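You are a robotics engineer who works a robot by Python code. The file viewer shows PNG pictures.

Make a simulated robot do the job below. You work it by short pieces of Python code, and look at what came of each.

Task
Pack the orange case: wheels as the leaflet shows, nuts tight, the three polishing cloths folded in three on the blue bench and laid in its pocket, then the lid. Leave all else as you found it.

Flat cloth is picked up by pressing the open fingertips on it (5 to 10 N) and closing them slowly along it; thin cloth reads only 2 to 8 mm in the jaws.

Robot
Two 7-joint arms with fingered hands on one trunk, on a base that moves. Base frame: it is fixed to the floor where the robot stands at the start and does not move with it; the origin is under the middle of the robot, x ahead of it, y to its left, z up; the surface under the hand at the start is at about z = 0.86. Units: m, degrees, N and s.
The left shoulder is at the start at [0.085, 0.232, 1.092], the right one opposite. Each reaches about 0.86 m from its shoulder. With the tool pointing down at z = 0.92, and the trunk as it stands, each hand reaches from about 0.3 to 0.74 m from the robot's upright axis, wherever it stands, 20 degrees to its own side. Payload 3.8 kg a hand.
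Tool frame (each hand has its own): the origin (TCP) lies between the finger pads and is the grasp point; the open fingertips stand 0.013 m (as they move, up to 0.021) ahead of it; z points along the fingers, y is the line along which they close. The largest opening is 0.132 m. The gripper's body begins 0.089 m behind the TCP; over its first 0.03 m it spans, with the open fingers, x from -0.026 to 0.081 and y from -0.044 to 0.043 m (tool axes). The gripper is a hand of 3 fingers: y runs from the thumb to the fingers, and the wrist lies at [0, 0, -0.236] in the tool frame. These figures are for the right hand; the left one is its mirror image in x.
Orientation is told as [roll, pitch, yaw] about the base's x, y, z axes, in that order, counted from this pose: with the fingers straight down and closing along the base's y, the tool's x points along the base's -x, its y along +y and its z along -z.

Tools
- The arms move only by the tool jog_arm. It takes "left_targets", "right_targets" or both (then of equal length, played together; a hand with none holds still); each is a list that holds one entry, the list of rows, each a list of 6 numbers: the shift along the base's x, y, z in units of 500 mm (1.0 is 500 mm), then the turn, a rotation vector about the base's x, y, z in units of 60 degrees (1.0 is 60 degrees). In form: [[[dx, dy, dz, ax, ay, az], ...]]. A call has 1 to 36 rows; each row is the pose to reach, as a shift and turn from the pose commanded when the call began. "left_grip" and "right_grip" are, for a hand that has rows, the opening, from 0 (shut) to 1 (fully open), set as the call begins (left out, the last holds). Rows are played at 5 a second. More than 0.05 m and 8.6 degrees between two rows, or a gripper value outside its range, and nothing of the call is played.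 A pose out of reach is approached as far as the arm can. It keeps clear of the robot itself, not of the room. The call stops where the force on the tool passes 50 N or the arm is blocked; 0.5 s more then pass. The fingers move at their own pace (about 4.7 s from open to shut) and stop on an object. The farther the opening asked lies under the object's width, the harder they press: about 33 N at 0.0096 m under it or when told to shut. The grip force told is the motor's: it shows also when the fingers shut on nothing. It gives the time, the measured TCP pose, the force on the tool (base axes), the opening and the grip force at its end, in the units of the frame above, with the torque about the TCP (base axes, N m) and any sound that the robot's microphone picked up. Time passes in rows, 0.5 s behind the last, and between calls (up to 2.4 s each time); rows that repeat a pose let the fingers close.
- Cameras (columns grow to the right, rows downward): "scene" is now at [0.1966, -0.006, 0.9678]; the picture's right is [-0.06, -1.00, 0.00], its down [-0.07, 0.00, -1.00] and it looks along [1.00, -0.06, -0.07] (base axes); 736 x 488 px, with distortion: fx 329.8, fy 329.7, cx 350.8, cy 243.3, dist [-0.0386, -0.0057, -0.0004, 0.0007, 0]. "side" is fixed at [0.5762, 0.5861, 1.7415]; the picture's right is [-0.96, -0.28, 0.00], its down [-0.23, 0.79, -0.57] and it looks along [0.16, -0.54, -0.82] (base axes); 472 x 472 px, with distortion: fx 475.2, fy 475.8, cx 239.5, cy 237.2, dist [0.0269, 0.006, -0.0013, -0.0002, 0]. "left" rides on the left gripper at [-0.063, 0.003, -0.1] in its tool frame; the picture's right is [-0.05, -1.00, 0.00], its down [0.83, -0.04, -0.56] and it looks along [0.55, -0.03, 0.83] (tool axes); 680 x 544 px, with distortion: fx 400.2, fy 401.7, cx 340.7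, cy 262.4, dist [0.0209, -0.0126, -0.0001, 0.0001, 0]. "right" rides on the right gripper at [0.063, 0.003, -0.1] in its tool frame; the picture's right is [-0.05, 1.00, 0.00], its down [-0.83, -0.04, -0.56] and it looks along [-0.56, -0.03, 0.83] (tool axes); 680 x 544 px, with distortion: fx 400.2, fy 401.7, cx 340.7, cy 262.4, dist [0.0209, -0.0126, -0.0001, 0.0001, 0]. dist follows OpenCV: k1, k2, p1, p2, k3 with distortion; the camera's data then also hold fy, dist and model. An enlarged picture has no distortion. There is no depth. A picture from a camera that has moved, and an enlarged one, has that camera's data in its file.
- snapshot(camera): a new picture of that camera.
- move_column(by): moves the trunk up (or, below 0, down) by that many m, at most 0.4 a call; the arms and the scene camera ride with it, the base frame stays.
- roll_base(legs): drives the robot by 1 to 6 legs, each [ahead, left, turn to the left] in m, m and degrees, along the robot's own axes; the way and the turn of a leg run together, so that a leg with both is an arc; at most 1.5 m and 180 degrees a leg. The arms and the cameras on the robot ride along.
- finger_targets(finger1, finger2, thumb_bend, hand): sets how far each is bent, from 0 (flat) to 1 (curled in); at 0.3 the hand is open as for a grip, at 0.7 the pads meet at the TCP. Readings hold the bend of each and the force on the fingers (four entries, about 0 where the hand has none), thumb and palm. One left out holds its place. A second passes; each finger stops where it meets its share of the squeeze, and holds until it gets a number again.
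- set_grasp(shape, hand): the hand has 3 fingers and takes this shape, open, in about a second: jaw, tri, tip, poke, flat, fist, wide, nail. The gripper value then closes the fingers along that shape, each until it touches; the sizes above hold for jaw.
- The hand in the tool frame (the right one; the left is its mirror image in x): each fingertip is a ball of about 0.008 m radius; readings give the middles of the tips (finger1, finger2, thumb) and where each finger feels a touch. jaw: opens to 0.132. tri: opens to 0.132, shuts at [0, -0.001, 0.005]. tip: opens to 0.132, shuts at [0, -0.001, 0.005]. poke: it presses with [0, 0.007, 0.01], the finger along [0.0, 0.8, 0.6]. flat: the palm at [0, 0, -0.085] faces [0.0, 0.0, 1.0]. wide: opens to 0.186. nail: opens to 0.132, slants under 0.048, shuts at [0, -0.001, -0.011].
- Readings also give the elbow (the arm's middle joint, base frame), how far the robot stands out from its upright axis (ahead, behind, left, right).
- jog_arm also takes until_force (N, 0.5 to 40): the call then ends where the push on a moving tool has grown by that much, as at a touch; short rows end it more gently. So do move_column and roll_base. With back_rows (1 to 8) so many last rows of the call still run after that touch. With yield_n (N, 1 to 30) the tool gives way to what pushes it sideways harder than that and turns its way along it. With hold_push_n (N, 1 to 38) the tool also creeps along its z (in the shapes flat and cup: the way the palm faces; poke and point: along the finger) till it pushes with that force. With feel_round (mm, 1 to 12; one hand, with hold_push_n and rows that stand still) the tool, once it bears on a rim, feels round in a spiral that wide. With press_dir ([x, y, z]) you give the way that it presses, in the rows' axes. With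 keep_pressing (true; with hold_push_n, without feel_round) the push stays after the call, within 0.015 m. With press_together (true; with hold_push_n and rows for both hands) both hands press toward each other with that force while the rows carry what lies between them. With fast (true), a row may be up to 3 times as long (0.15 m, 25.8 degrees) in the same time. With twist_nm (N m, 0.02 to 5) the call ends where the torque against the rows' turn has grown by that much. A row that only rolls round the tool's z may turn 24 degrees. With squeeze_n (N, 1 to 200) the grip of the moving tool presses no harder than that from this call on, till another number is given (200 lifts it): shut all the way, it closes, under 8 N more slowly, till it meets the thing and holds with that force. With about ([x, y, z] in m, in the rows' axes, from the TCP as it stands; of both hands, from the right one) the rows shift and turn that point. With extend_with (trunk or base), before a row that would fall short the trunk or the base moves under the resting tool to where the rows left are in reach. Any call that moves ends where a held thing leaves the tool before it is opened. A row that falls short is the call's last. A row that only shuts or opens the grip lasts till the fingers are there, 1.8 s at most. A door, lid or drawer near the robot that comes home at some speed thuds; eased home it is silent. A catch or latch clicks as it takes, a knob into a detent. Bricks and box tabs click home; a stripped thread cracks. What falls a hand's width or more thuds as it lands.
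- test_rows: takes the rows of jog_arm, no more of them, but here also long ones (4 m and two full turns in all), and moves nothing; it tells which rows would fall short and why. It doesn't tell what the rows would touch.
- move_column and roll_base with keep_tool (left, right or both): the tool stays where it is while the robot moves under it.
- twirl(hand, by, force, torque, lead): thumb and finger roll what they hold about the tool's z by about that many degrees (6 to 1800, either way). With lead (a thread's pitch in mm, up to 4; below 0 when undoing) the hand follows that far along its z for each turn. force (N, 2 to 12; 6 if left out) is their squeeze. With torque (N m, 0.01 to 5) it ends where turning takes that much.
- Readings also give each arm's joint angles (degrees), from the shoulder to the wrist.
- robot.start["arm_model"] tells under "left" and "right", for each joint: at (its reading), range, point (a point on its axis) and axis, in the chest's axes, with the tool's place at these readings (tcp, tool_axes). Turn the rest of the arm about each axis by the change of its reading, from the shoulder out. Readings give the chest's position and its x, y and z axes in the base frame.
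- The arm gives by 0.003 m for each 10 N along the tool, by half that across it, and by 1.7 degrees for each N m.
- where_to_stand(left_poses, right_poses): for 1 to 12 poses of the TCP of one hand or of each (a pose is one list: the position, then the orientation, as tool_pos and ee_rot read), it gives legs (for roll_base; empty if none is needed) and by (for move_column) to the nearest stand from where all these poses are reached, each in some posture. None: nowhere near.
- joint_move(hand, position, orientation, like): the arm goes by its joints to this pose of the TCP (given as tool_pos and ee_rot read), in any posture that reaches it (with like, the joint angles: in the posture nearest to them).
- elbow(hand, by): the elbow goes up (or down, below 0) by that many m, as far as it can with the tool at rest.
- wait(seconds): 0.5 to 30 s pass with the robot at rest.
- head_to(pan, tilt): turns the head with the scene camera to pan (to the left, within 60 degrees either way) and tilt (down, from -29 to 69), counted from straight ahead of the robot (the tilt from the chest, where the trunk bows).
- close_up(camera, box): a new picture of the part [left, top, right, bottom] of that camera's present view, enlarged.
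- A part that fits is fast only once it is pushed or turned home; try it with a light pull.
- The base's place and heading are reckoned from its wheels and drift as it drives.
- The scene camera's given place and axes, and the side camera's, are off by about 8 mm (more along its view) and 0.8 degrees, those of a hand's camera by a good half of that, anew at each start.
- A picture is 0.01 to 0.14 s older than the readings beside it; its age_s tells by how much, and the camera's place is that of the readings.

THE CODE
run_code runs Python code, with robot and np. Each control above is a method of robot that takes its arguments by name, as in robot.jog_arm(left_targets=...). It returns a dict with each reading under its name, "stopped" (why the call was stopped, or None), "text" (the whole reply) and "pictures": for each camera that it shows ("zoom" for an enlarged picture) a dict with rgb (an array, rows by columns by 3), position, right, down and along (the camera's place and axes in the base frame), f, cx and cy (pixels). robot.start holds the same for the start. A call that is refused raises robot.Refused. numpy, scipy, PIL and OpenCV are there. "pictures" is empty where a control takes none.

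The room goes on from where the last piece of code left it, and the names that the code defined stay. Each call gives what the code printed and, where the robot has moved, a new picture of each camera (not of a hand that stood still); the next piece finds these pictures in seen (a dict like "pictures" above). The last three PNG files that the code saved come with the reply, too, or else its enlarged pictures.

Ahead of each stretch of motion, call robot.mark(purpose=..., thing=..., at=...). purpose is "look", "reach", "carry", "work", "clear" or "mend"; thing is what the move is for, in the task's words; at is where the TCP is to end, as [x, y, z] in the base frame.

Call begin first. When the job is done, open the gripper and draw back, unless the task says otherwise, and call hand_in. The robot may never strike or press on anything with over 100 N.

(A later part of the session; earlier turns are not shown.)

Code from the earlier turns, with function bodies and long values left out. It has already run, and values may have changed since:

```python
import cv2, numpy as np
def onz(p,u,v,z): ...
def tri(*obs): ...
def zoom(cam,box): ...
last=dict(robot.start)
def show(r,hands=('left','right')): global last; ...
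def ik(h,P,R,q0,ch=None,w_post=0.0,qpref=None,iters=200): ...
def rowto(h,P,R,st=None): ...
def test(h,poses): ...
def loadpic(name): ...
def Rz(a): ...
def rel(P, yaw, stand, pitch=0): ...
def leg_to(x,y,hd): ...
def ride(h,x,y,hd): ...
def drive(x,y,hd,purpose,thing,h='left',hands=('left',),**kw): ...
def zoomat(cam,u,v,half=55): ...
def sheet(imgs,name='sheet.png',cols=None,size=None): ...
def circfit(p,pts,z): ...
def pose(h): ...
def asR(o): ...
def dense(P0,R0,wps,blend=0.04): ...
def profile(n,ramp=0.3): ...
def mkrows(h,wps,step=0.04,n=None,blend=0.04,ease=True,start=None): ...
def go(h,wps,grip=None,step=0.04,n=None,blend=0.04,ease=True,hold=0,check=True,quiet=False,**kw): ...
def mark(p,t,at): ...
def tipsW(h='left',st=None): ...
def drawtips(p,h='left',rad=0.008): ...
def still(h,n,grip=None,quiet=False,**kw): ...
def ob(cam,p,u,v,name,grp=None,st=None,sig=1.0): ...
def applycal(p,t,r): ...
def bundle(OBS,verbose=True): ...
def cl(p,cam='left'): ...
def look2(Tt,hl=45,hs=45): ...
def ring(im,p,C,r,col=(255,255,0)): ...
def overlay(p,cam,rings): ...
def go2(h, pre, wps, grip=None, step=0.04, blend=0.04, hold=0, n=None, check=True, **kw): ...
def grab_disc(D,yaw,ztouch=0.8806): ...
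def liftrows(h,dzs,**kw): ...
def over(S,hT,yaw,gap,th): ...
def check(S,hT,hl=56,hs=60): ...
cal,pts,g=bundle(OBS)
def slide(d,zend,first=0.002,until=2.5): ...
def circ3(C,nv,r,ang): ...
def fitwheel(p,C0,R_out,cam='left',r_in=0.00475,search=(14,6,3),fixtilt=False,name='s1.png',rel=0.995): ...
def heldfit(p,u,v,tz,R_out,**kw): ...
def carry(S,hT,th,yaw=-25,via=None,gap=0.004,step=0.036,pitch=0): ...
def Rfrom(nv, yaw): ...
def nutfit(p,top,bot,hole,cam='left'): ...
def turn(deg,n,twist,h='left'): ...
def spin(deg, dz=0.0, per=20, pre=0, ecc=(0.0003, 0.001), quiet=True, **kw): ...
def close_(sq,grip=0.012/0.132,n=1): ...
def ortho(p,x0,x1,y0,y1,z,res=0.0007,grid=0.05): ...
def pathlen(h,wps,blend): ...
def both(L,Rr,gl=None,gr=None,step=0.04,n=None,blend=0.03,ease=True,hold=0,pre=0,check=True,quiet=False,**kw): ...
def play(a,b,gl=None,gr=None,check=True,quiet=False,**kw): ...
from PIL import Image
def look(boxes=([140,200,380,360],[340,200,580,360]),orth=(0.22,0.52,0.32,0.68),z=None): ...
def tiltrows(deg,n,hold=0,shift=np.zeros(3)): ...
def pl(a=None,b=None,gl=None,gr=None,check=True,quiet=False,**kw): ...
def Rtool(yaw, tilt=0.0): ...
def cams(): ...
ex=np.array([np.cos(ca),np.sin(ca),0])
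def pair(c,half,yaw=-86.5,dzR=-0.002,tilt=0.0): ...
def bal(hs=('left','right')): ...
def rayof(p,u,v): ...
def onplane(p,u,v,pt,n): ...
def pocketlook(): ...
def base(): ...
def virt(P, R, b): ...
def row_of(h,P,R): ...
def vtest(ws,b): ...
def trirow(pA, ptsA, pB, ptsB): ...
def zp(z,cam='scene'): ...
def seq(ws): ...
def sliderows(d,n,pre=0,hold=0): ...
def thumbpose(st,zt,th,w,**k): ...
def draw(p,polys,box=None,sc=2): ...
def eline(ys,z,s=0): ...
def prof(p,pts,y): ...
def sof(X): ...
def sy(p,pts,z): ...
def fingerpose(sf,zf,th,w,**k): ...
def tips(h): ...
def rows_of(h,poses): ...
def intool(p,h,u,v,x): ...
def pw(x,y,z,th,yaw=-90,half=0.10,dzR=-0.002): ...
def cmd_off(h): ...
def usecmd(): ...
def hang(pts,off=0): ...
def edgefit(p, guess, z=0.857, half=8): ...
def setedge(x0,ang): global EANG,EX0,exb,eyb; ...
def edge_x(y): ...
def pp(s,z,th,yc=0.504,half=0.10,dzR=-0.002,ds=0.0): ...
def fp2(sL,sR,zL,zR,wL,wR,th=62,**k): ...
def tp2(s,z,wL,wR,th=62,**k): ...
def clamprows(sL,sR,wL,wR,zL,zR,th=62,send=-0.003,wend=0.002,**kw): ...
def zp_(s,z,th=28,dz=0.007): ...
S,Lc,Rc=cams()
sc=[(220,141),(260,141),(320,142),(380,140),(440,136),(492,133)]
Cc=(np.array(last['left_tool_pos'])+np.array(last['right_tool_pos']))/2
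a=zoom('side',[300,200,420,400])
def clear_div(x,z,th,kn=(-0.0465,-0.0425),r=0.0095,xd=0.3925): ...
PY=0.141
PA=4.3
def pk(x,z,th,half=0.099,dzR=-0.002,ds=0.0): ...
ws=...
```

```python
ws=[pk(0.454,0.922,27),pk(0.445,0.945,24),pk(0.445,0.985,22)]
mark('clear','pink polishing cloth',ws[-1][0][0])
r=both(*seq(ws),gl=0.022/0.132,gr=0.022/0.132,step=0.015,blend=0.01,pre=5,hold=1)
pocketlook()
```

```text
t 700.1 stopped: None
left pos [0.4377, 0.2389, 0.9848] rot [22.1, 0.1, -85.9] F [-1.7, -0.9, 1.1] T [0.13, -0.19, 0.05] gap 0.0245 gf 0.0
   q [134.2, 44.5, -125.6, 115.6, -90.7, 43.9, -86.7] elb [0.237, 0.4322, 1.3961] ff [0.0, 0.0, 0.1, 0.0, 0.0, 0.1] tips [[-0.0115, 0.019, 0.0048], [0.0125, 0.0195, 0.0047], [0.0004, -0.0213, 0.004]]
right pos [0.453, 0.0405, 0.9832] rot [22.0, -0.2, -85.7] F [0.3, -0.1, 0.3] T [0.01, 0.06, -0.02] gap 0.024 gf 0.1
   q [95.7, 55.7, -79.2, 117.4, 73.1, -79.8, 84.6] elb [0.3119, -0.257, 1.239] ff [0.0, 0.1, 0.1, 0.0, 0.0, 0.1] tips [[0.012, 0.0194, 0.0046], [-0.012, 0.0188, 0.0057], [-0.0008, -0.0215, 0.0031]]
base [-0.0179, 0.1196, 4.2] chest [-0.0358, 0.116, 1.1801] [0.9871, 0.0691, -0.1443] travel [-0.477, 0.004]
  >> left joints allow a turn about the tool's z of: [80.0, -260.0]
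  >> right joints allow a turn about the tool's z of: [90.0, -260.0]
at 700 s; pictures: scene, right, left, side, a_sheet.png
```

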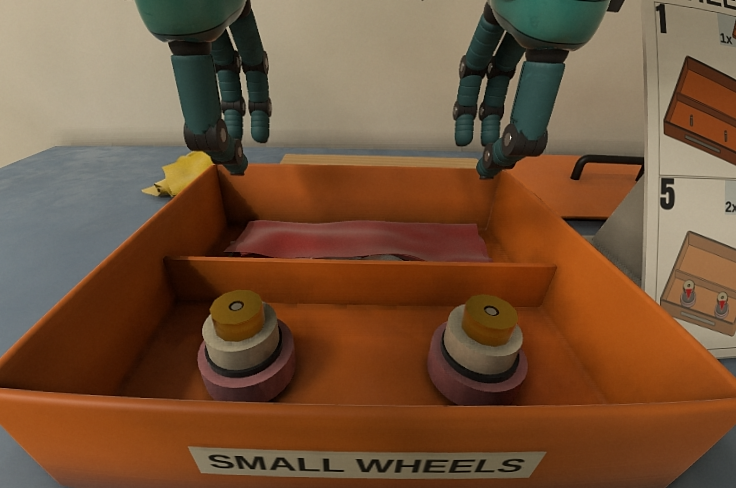

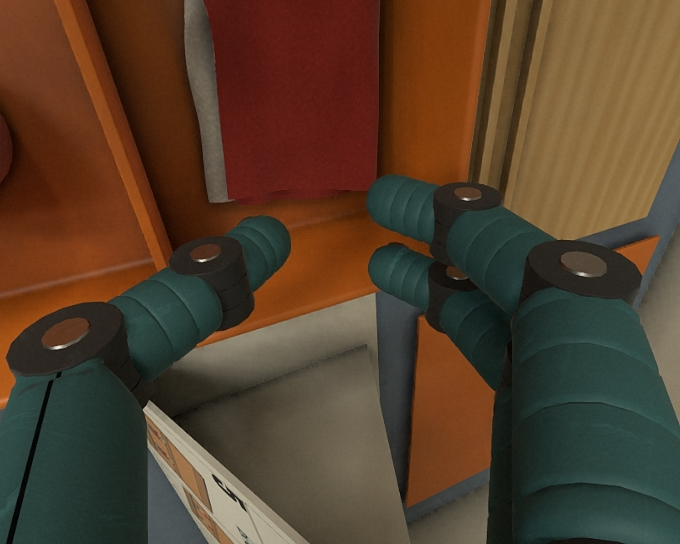

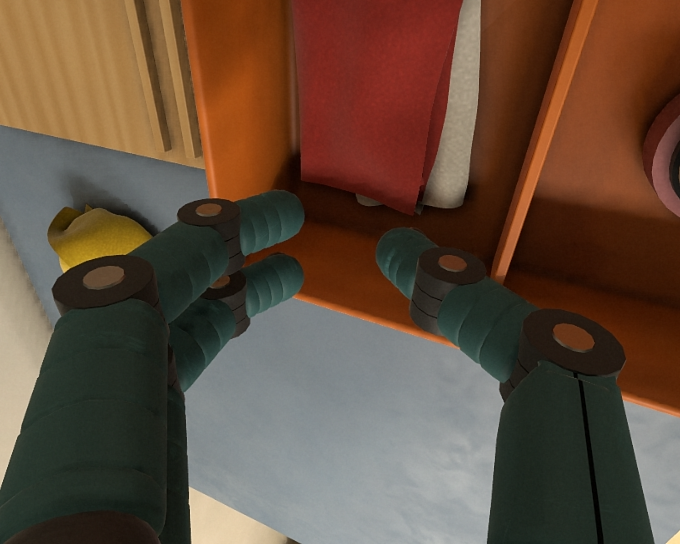

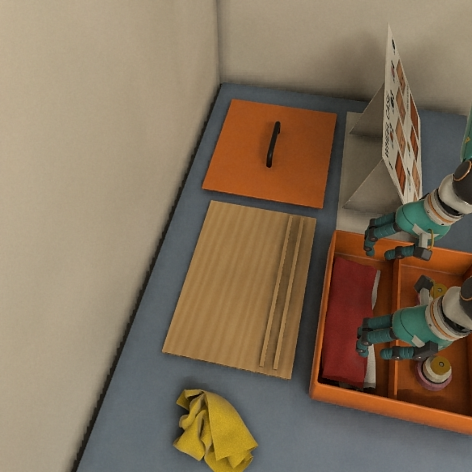

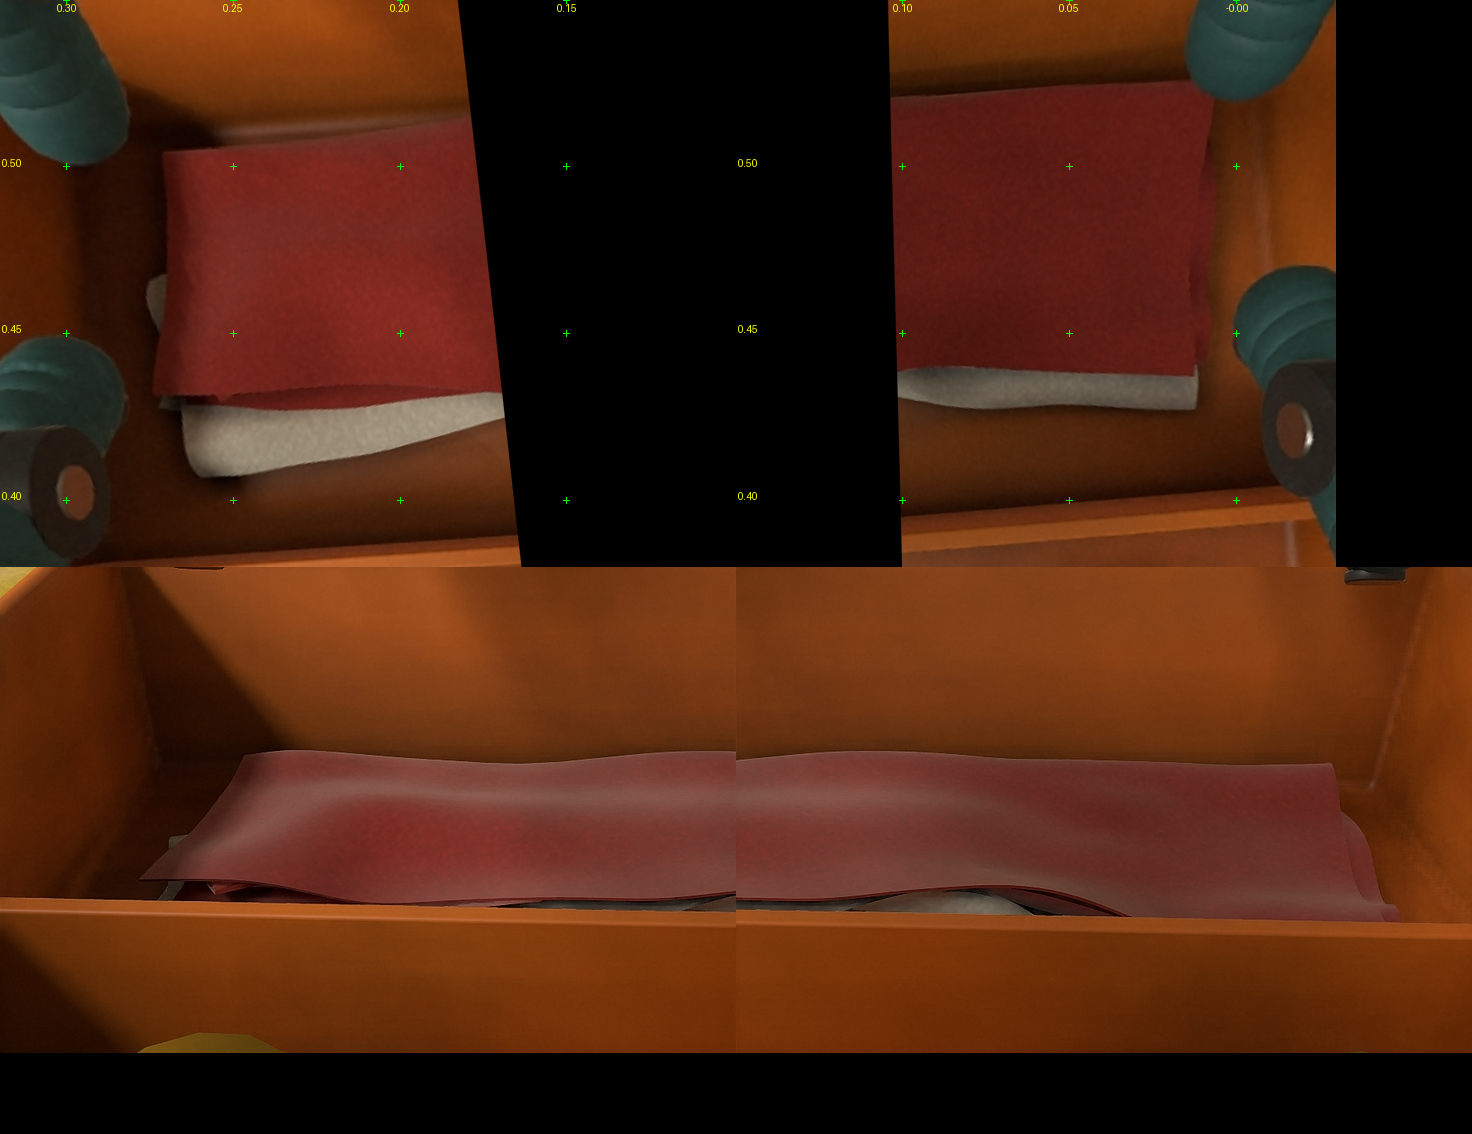

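```python
mark('reach','third polishing cloth',[-0.55,0.85,0.985])
r=robot.roll_base(legs=[list(map(float,leg_to(-0.58,0.35,88)))]); show(r)
r=robot.head_to(pan=0,tilt=16); show(r,())
```

```text
t 705.8 stopped: None
left pos [-0.6409, 0.8051, 0.9852] rot [22.2, 0.0, -1.5] F [0.4, -1.9, 0.9] T [0.23, 0.06, 0.03] gap 0.0245 gf 0.0
   q [134.2, 44.5, -125.6, 115.6, -90.7, 43.9, -86.7] elb [-0.852, 0.6241, 1.3972] ff [0.0, 0.0, 0.0, 0.0, 0.1, 0.0] tips [[-0.0115, 0.019, 0.0048], [0.0125, 0.0195, 0.0047], [0.0004, -0.0213, 0.004]]
right pos [-0.4425, 0.8011, 0.983] rot [22.1, -0.3, -1.3] F [0.0, 0.3, 0.2] T [-0.05, 0.0, -0.03] gap 0.024 gf 0.0
   q [95.7, 55.6, -79.2, 117.4, 73.1, -79.8, 84.6] elb [-0.1592, 0.6321, 1.2389] ff [0.0, 0.0, 0.0, 0.1, 0.0, 0.0] tips [[0.012, 0.0194, 0.0046], [-0.012, 0.0188, 0.0057], [-0.0008, -0.0215, 0.0031]]
base [-0.5639, 0.3391, 88.5] chest [-0.5652, 0.3218, 1.18] [0.0276, 0.9891, -0.1443] travel [-0.477, 0.005]
  >> cut short: leg 1
t 707.0 stopped: None
base [-0.5638, 0.3391, 88.5] chest [-0.5644, 0.3219, 1.1801] [0.0279, 0.9891, -0.1444] travel [-0.477, 0.005]
at 707 s; pictures: scene, right, left, side
```

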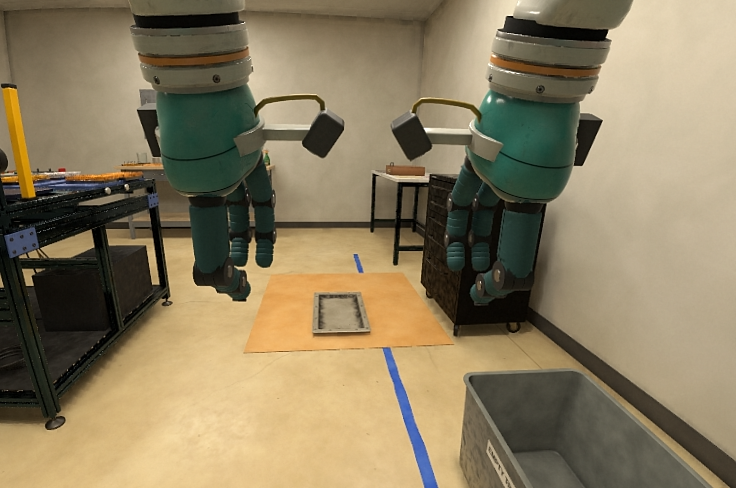

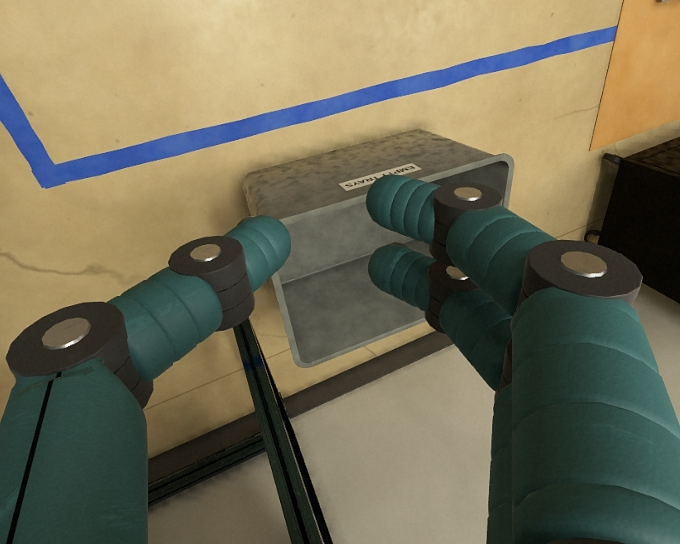

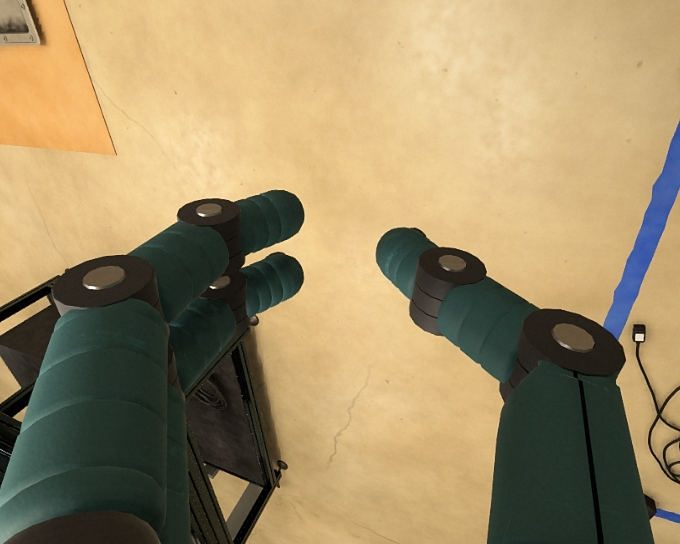

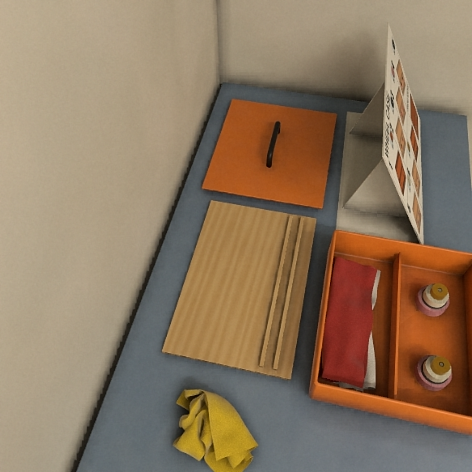

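```python
a=zoom('scene',[360,145,450,205]); b=zoom('scene',[290,275,400,348]); c=zoom('scene',[105,135,285,255]); d=zoom('scene',[0,150,170,262])
sheet([a,b,c,d],'a_sheet.png',cols=2)
S=cl(robot.snapshot(camera='scene')['pictures']['scene'],'scene')
for nm,u,v in [('patch',244,352),('patch',455,344),('patch',400,272),('patch',271,274),('plate',313,334),('plate',370,332),('plate',361,292),('plate',314,293),('cab',455,335),('cab',429,298),('cab wheel',513,332),('tleg',395,264),('tleg',372,232),('tleg',414,232),('rack',55,425),('rack',167,304),('wall',330,227)]:
    print(nm,onz(S,u,v,0).round(2))
```

```text
patch [-1.08  2.16  0.  ]
patch [0.14 2.23 0.  ]
patch [0.04 3.45 0.  ]
patch [-1.16  3.39  0.  ]
plate [-0.71  2.35  0.  ]
plate [-0.35  2.37  0.  ]
plate [-0.37  2.99  0.  ]
plate [-0.74  2.97  0.  ]
cab [0.18 2.33 0.  ]
cab [0.16 2.87 0.  ]
cab wheel [0.57 2.35 0.  ]
tleg [0.03 3.69 0.  ]
tleg [-0.07  5.08  0.  ]
tleg [0.54 5.1  0.  ]
rack [-1.72  1.61  0.  ]
rack [-1.8   2.76  0.  ]
wall [-0.67  5.38  0.  ]
at 707 s; pictures: a_sheet.png
```

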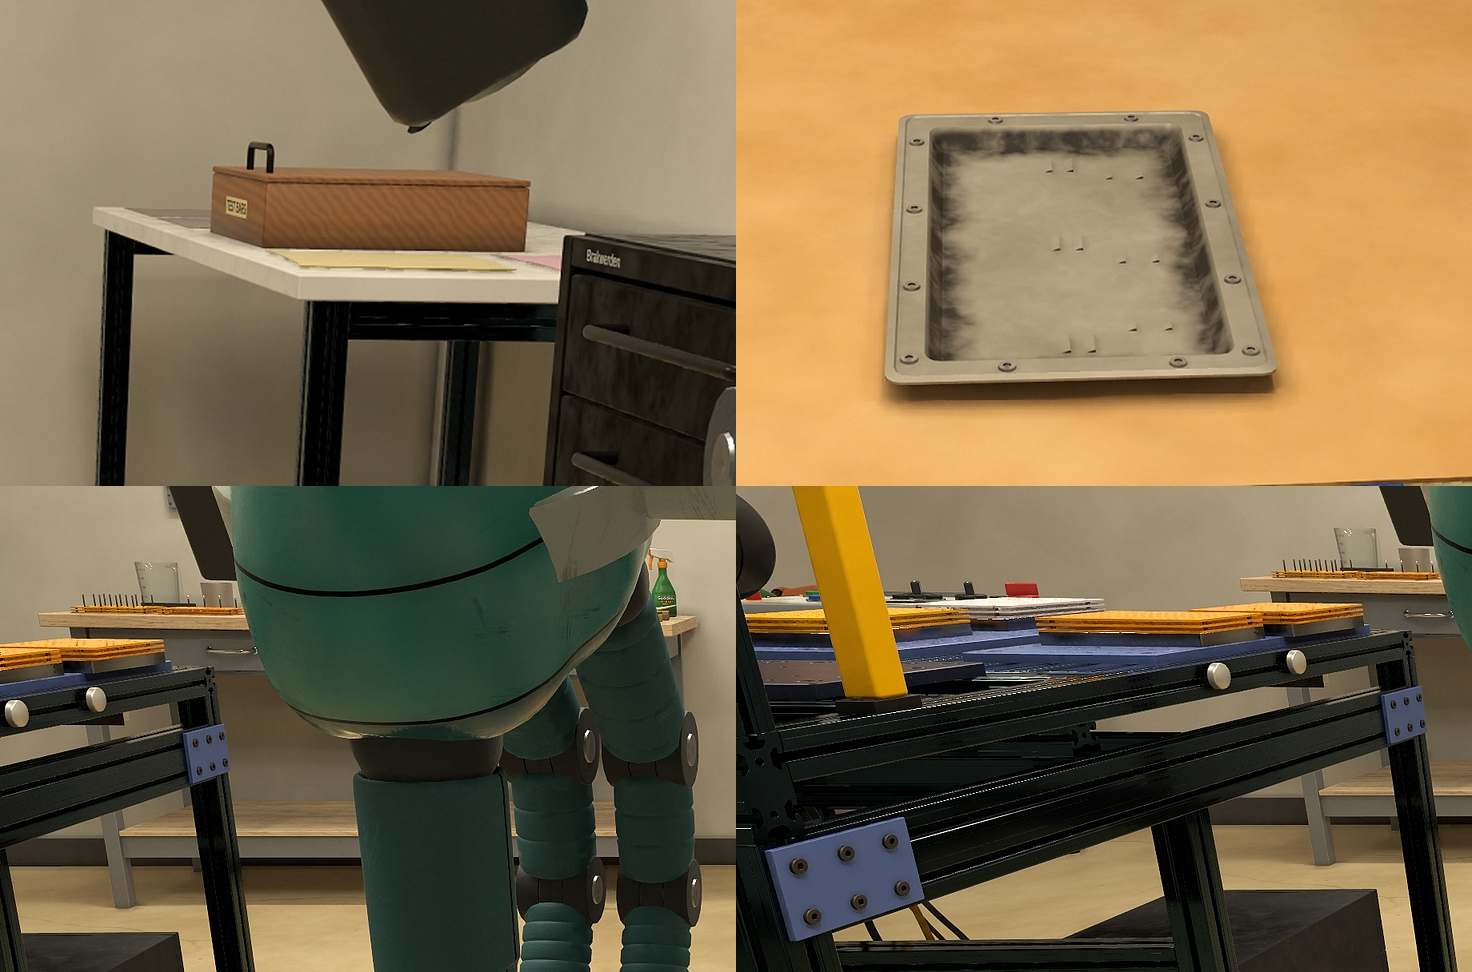

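```python
a=zoom('scene',[368,162,408,189]); b=zoom('scene',[393,162,433,189])
s0=robot.start['pictures']['side']['rgb']; s1=robot.snapshot(camera='side')['pictures']['side']['rgb']
c=cv2.resize(s0[380:472,160:290],None,fx=5,fy=5,interpolation=cv2.INTER_CUBIC); d=cv2.resize(s1[380:472,160:290],None,fx=5,fy=5,interpolation=cv2.INTER_CUBIC)
sheet([a,b,c,d],'a_sheet.png',cols=2)
sheet([robot.start['pictures']['scene']['rgb'],s0],'a_start.png')
e=zoom('side',[165,380,275,472]); Image.fromarray(e['rgb']).save('a_rag.png')
```

```text
at 707 s; pictures: a_sheet.png, a_start.png, a_rag.png
```

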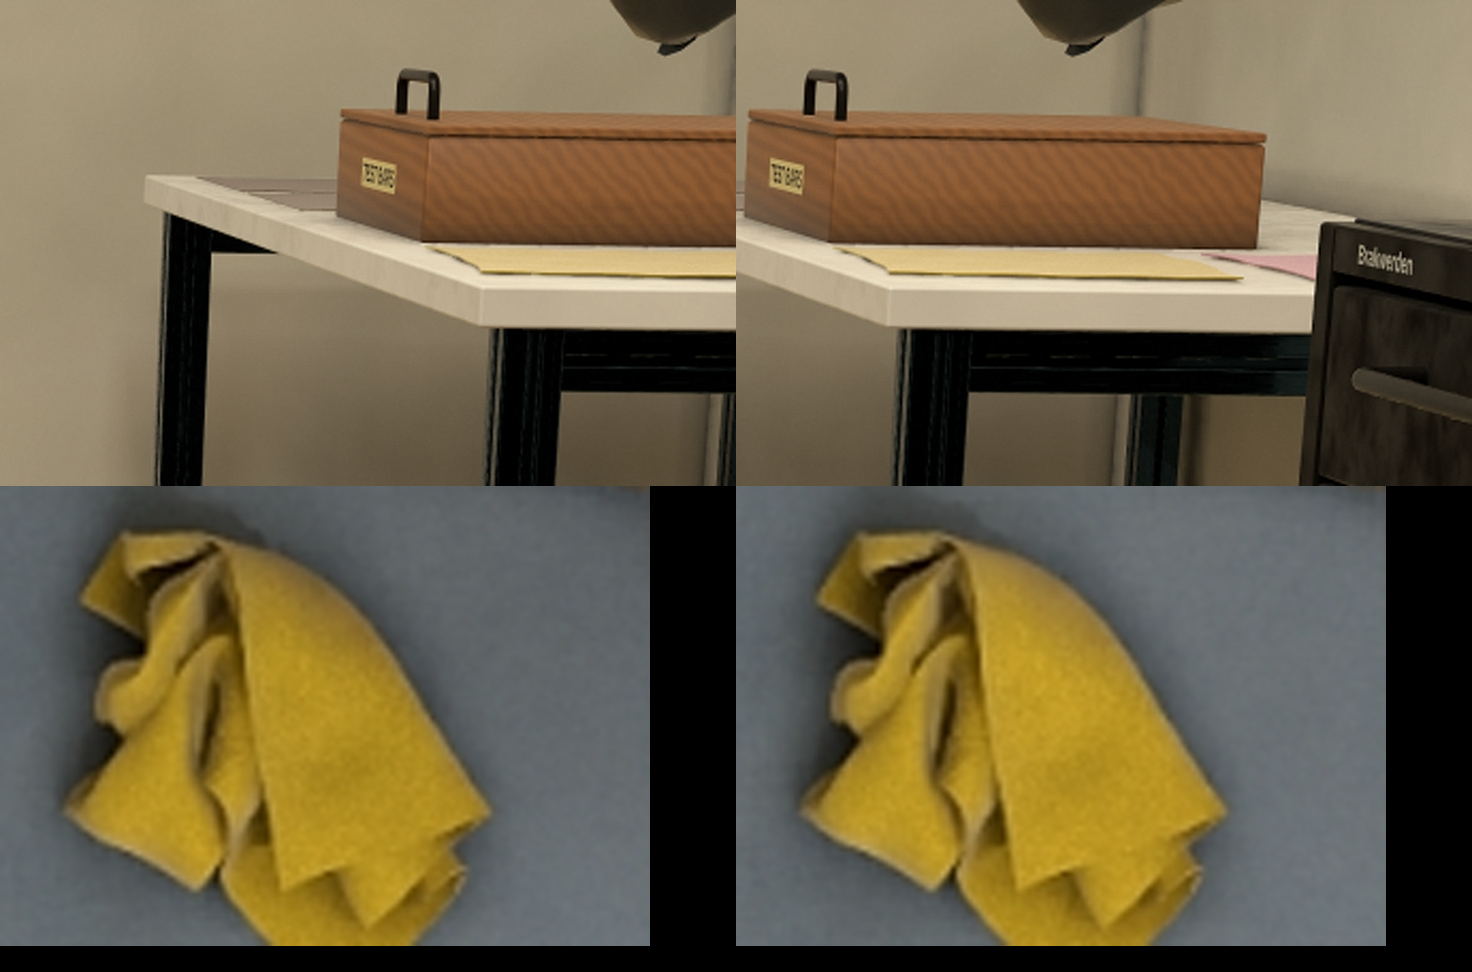

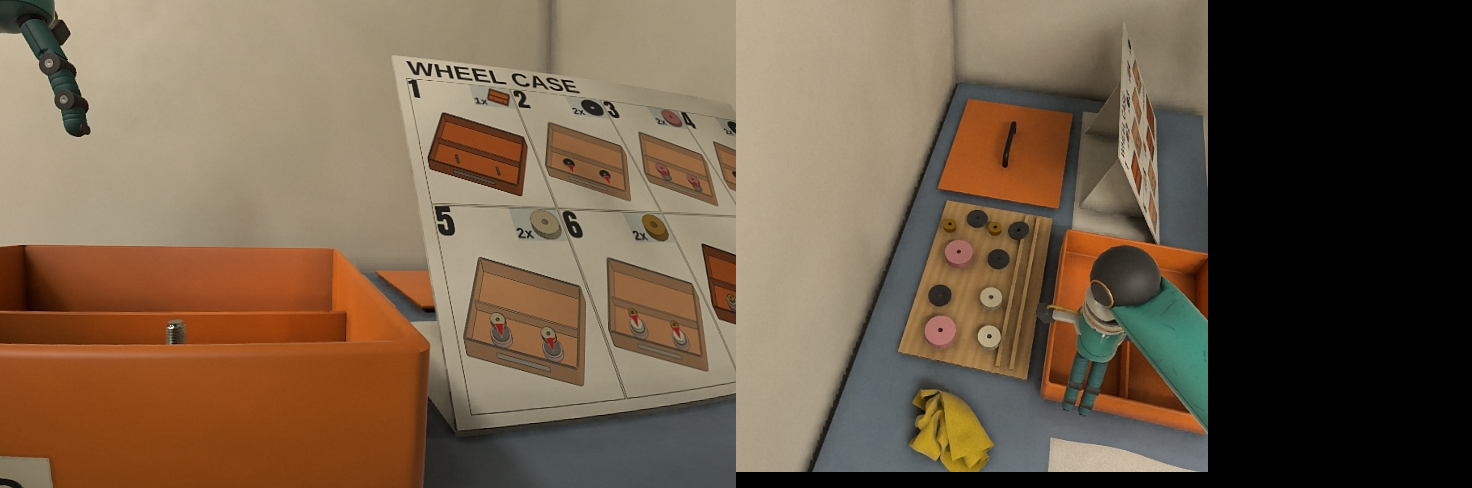

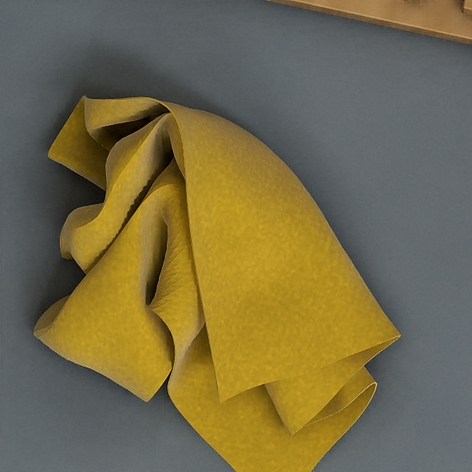

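```python
mark('reach','yellow polishing cloth',[0.42,0.47,0.985])
r=robot.head_to(pan=0,tilt=30); show(r,())
r=robot.roll_base(legs=[list(map(float,leg_to(-0.30,0.33,20))),]); print(r['text'][:200]); show(r,())
r=robot.roll_base(legs=[list(map(float,leg_to(-0.04,0.36,4))),]); show(r)
```

```text
t 708.2 stopped: None
base [-0.5638, 0.3391, 88.5] chest [-0.5644, 0.3219, 1.1801] [0.0279, 0.9891, -0.1444] travel [-0.477, 0.005]
time: 711.7
left_tool_pos: [0.1039, 0.5711, 0.9855]
left_ee_rot: [22.2, 0.1, -70.6]
left_wrist_force: [-1.5, -1.1, 1.1]
left_torque: [0.14, -0.15, 0.04]
left_finger_gap: 0.0245
left_finger_force: 0.1

t 711.7 stopped: None
base [-0.3081, 0.3314, 19.6] chest [-0.3204, 0.3271, 1.18] [0.9336, 0.3282, -0.1439] travel [-0.477, 0.005]
t 714.2 stopped: None
left pos [0.4197, 0.4786, 0.9854] rot [22.2, 0.1, -86.4] F [-1.8, -0.6, 1.1] T [0.08, -0.21, 0.04] gap 0.0245 gf 0.0
   q [134.2, 44.5, -125.6, 115.6, -90.7, 43.9, -86.7] elb [0.221, 0.6738, 1.3972] ff [0.0, 0.1, 0.0, 0.0, 0.0, 0.1] tips [[-0.0115, 0.019, 0.0048], [0.0125, 0.0195, 0.0047], [0.0004, -0.0213, 0.004]]
right pos [0.4329, 0.2805, 0.9833] rot [22.1, -0.3, -86.1] F [0.2, -0.1, 0.3] T [0.0, 0.05, -0.01] gap 0.024 gf 0.0
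   q [95.7, 55.6, -79.2, 117.4, 73.1, -79.8, 84.6] elb [0.2901, -0.0161, 1.2392] ff [0.0, 0.1, 0.0, 0.0, 0.0, 0.0] tips [[0.012, 0.0194, 0.0046], [-0.012, 0.0188, 0.0057], [-0.0008, -0.0215, 0.0031]]
base [-0.04, 0.3606, 3.5] chest [-0.055, 0.3603, 1.1801] [0.9878, 0.0605, -0.1438] travel [-0.477, 0.005]
at 714 s; pictures: scene, right, left, side
```

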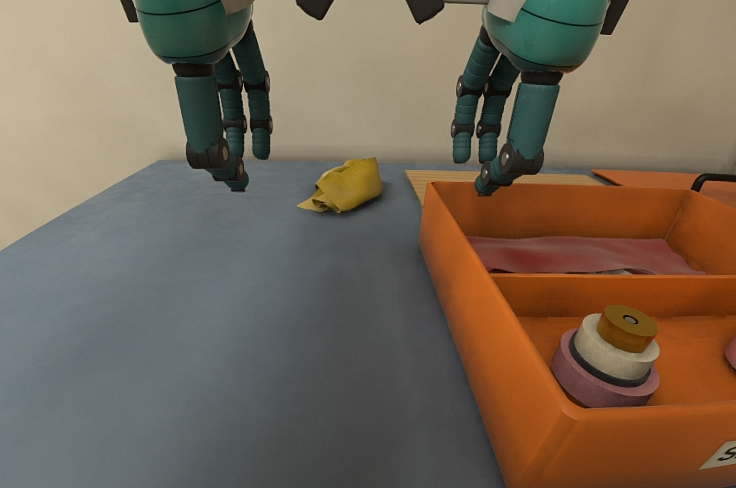

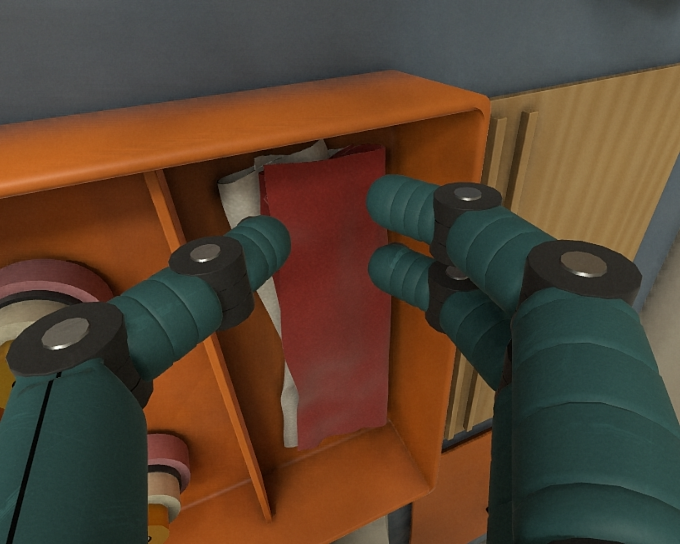

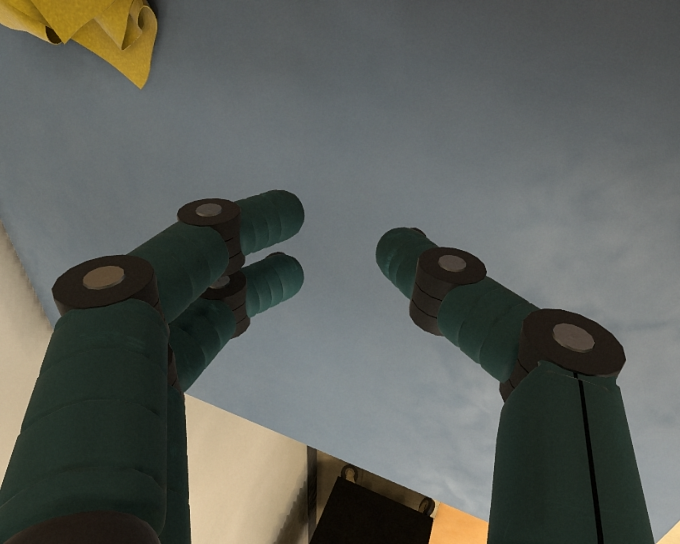

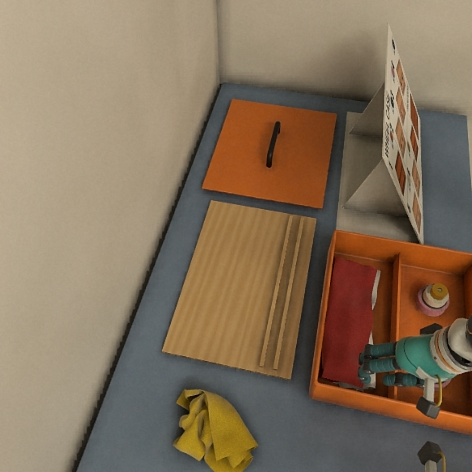

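```python
zs=zoom('scene',[285,145,395,220]); zl=zoom('left',[0,0,170,110]); zd=zoom('side',[170,380,270,472])
big=lambda p,k=2: cv2.resize(p['rgb'],None,fx=k,fy=k,interpolation=cv2.INTER_CUBIC)
Image.fromarray(big(zs)).save('a_s.png'); Image.fromarray(big(zl)).save('a_l.png'); Image.fromarray(big(zd)).save('a_d.png')
print(zs['rgb'].shape,zl['rgb'].shape,zd['rgb'].shape, list(cal.keys()))
```

```text
(486, 736, 3) (545, 680, 3) (472, 472, 3) ['left', 'scene', 'right']
at 714 s; pictures: a_s.png, a_l.png, a_d.png
```

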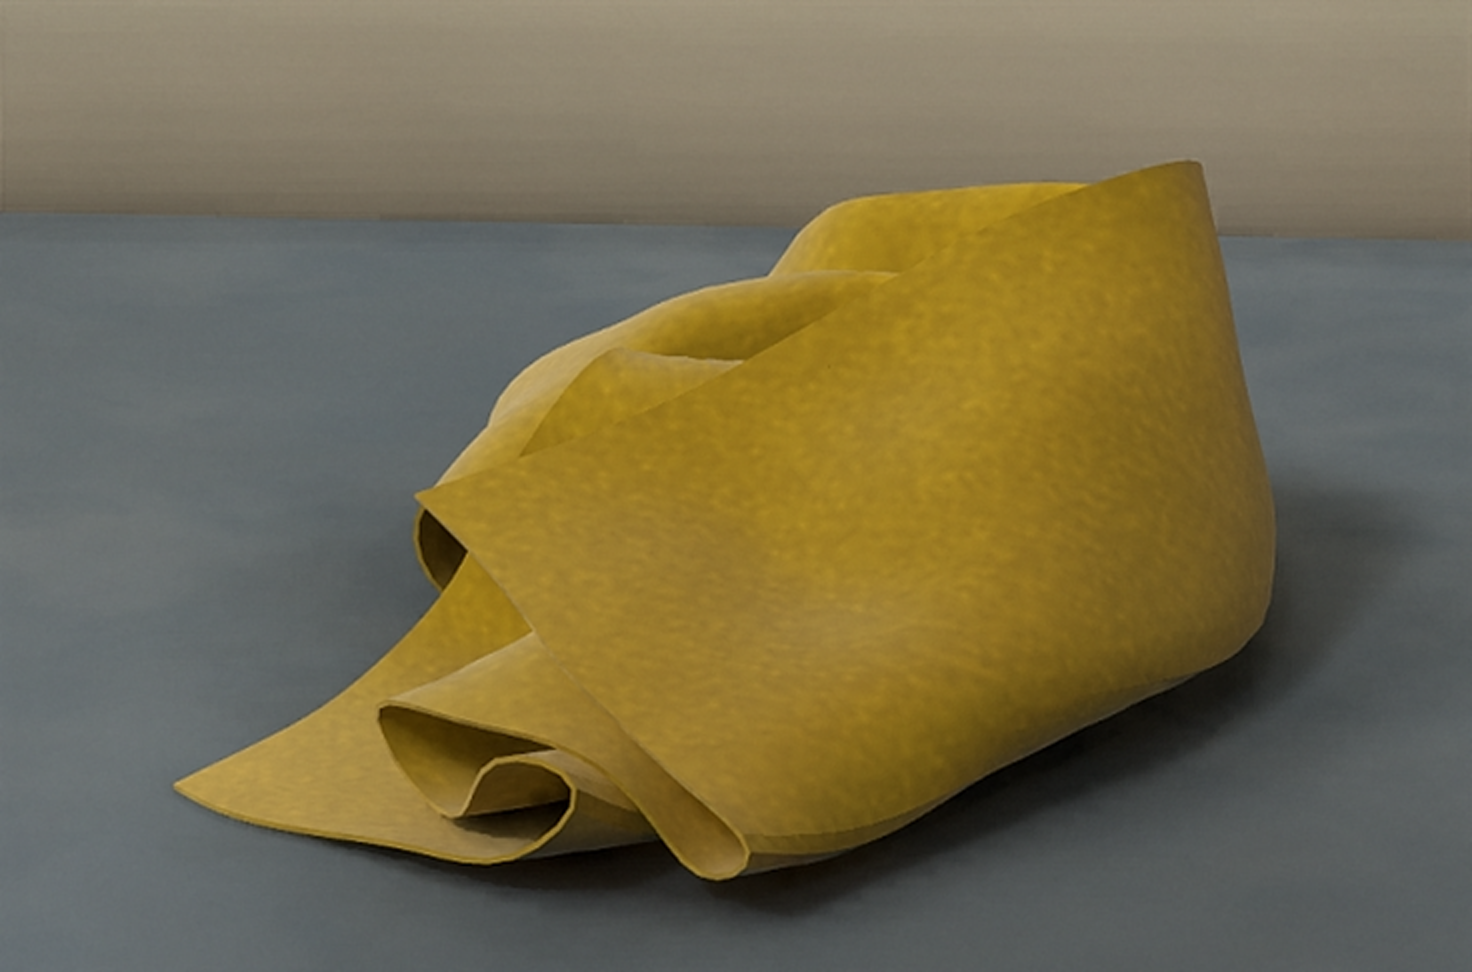

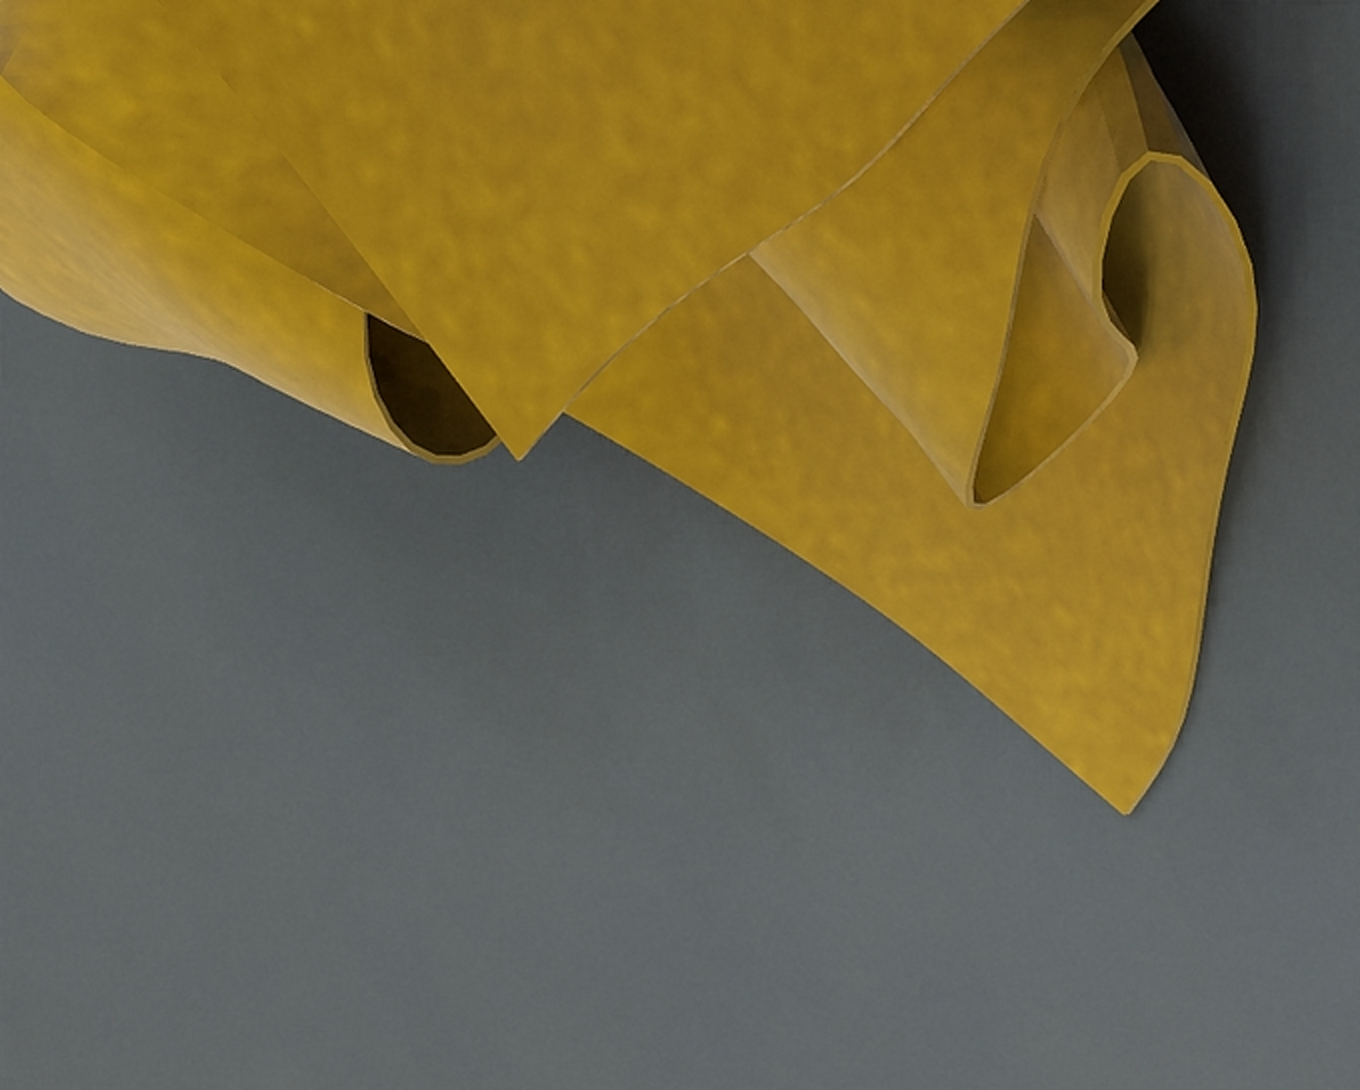

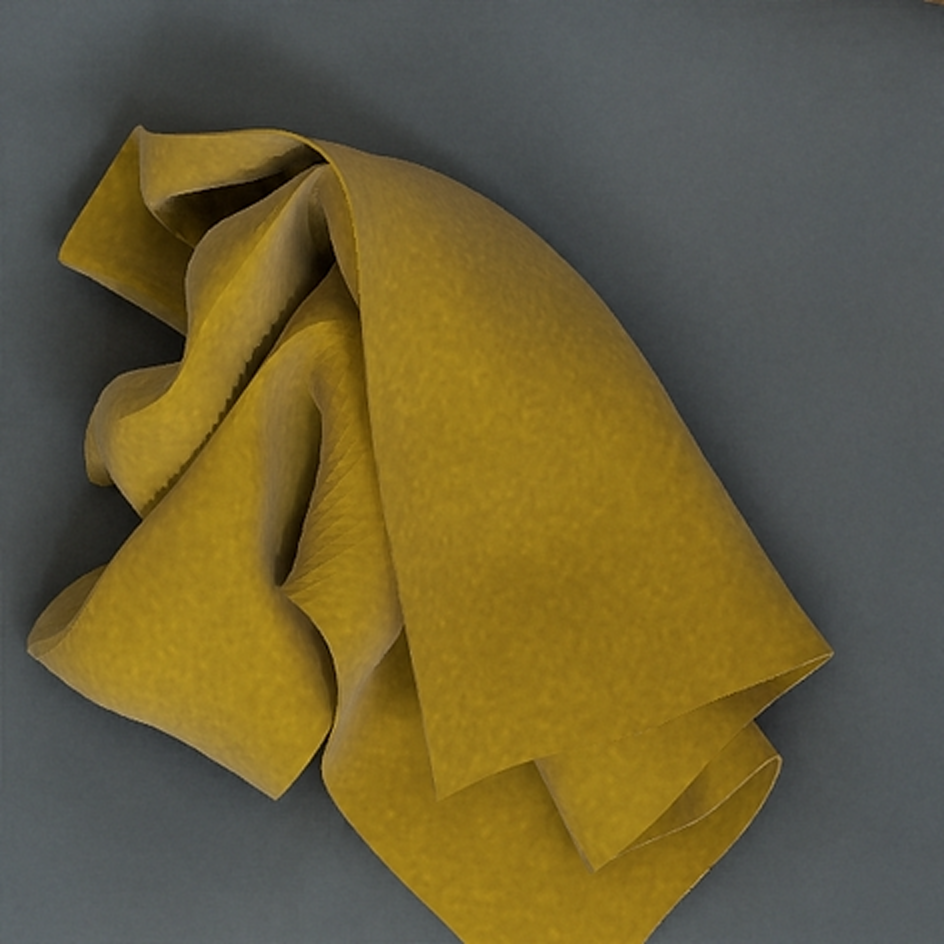

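```python
ZS,ZL=cl(zs,'scene'),cl(zl,'left')
h=lambda u,v:((u+.5)/2-.5,(v+.5)/2-.5)
A=tri((ZS,*h(415,495)),(ZL,*h(518,460))); G=tri((ZS,*h(175,788)),(ZL,*h(1127,812))); F2=tri((ZS,*h(380,710)),(ZL,*h(975,503)))
print('A',A,'G',G,'F2',F2)
e1s=[h(415,495),h(470,555),h(535,632),h(620,722),h(700,800),h(745,850)]
for X,e in trirow(ZL,[h(565,410),h(660,320),h(750,253),h(860,175),h(1025,5)],ZS,e1s): print('edge1',X.round(4),e)
e2s=[h(415,495),h(520,457),h(740,362),h(890,278),h(1080,185),h(1190,162)]
for X,e in trirow(ZL,[h(428,342),h(330,215),h(225,75)],ZS,e2s): print('edge2',X.round(4),e)
# side camera, for the heights of the rest
Dd=zd
print([ (nm,tri((ZS,*h(*a)),(Dd,*h(*b)))) for nm,a,b in [('A',(415,495),(440,798)),('F2',(380,710),(597,870)),('F1',(735,868),(832,654)),('top',(1195,163),(325,150))]])
```

```text
A (array([0.6388, 0.4544, 0.8912]), [0.0015, 0.0015]) G (array([0.6136, 0.4797, 0.8631]), [0.0012, 0.0012]) F2 (array([0.612 , 0.455 , 0.8745]), [0.0015, 0.0015])
edge1 [0.6273 0.451  0.8953] 0.0
edge1 [0.62   0.4445 0.8918] 0.0
edge1 [0.6119 0.4394 0.89  ] 0.0
edge1 [0.6017 0.4336 0.8885] 0.0
edge1 [0.5908 0.4225 0.8821] 0.0
edge2 [0.6455 0.4491 0.8909] 0.0
edge2 [0.6494 0.4413 0.893 ] 0.0
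edge2 [0.6515 0.4329 0.8964] 0.0001
[('A', (array([0.6529, 0.4584, 0.8856]), [0.0032, 0.0032])), ('F2', (array([0.6242, 0.4591, 0.8687]), [0.0034, 0.0034])), ('F1', (array([0.5933, 0.413 , 0.864 ]), [0.0024, 0.0024])), ('top', (array([0.7033, 0.3645, 0.916 ]), [0.0041, 0.0041]))]
at 714 s; pictures: none, as the robot has not moved
```

```python
def thumb_at(T,yaw,th,w):
    R=Rtool(yaw,-th); return np.array(T,float)-R@np.array([0,-(w/2+0.0088),0.004]),R
YA=-145; f_=np.array([np.cos(np.radians(YA+90)),np.sin(np.radians(YA+90)),0]); l_=np.array([-f_[1],f_[0],0])
A3=np.array([0.640,0.455,0.890]); wA=0.036
T0_=A3-l_*0.012-f_*0.035; T0_[2]=0.884
wps=[(np.array([0.52,0.50,0.965]),Rtool(-120,-40)),thumb_at(T0_+[0,0,0.015]-f_*0.02,YA,55,wA),thumb_at(T0_,YA,55,wA)]
mark('reach','yellow polishing cloth',wps[-1][0])
r=go('left',wps,grip=wA/0.132,step=0.03,blend=0.02,hold=1)
S,Lc,Rc=cams()
```

```text
t 718.1 stopped: None
left pos [0.6176, 0.4669, 0.9083] rot [55.1, -0.1, -145.0] F [-4.6, 0.0, 1.7] T [0.18, -0.3, 0.52] gap 0.0375 gf 0.0
   q [102.6, 38.6, -131.3, 64.9, -133.3, -26.2, -115.1] elb [0.2809, 0.695, 1.228] ff [0.0, 0.1, 0.0, 0.1, 0.0, 0.0] tips [[-0.0113, 0.0262, 0.0052], [0.0115, 0.0257, 0.0052], [0.0006, -0.0276, 0.0043]]
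base [-0.0398, 0.3606, 3.5] chest [-0.0544, 0.3603, 1.18] [0.9877, 0.0605, -0.1444] travel [-0.477, 0.005]
  >> left joints allow a turn about the tool's z of: [70.0, -290.0]
at 718 s; pictures: scene, left, side
```

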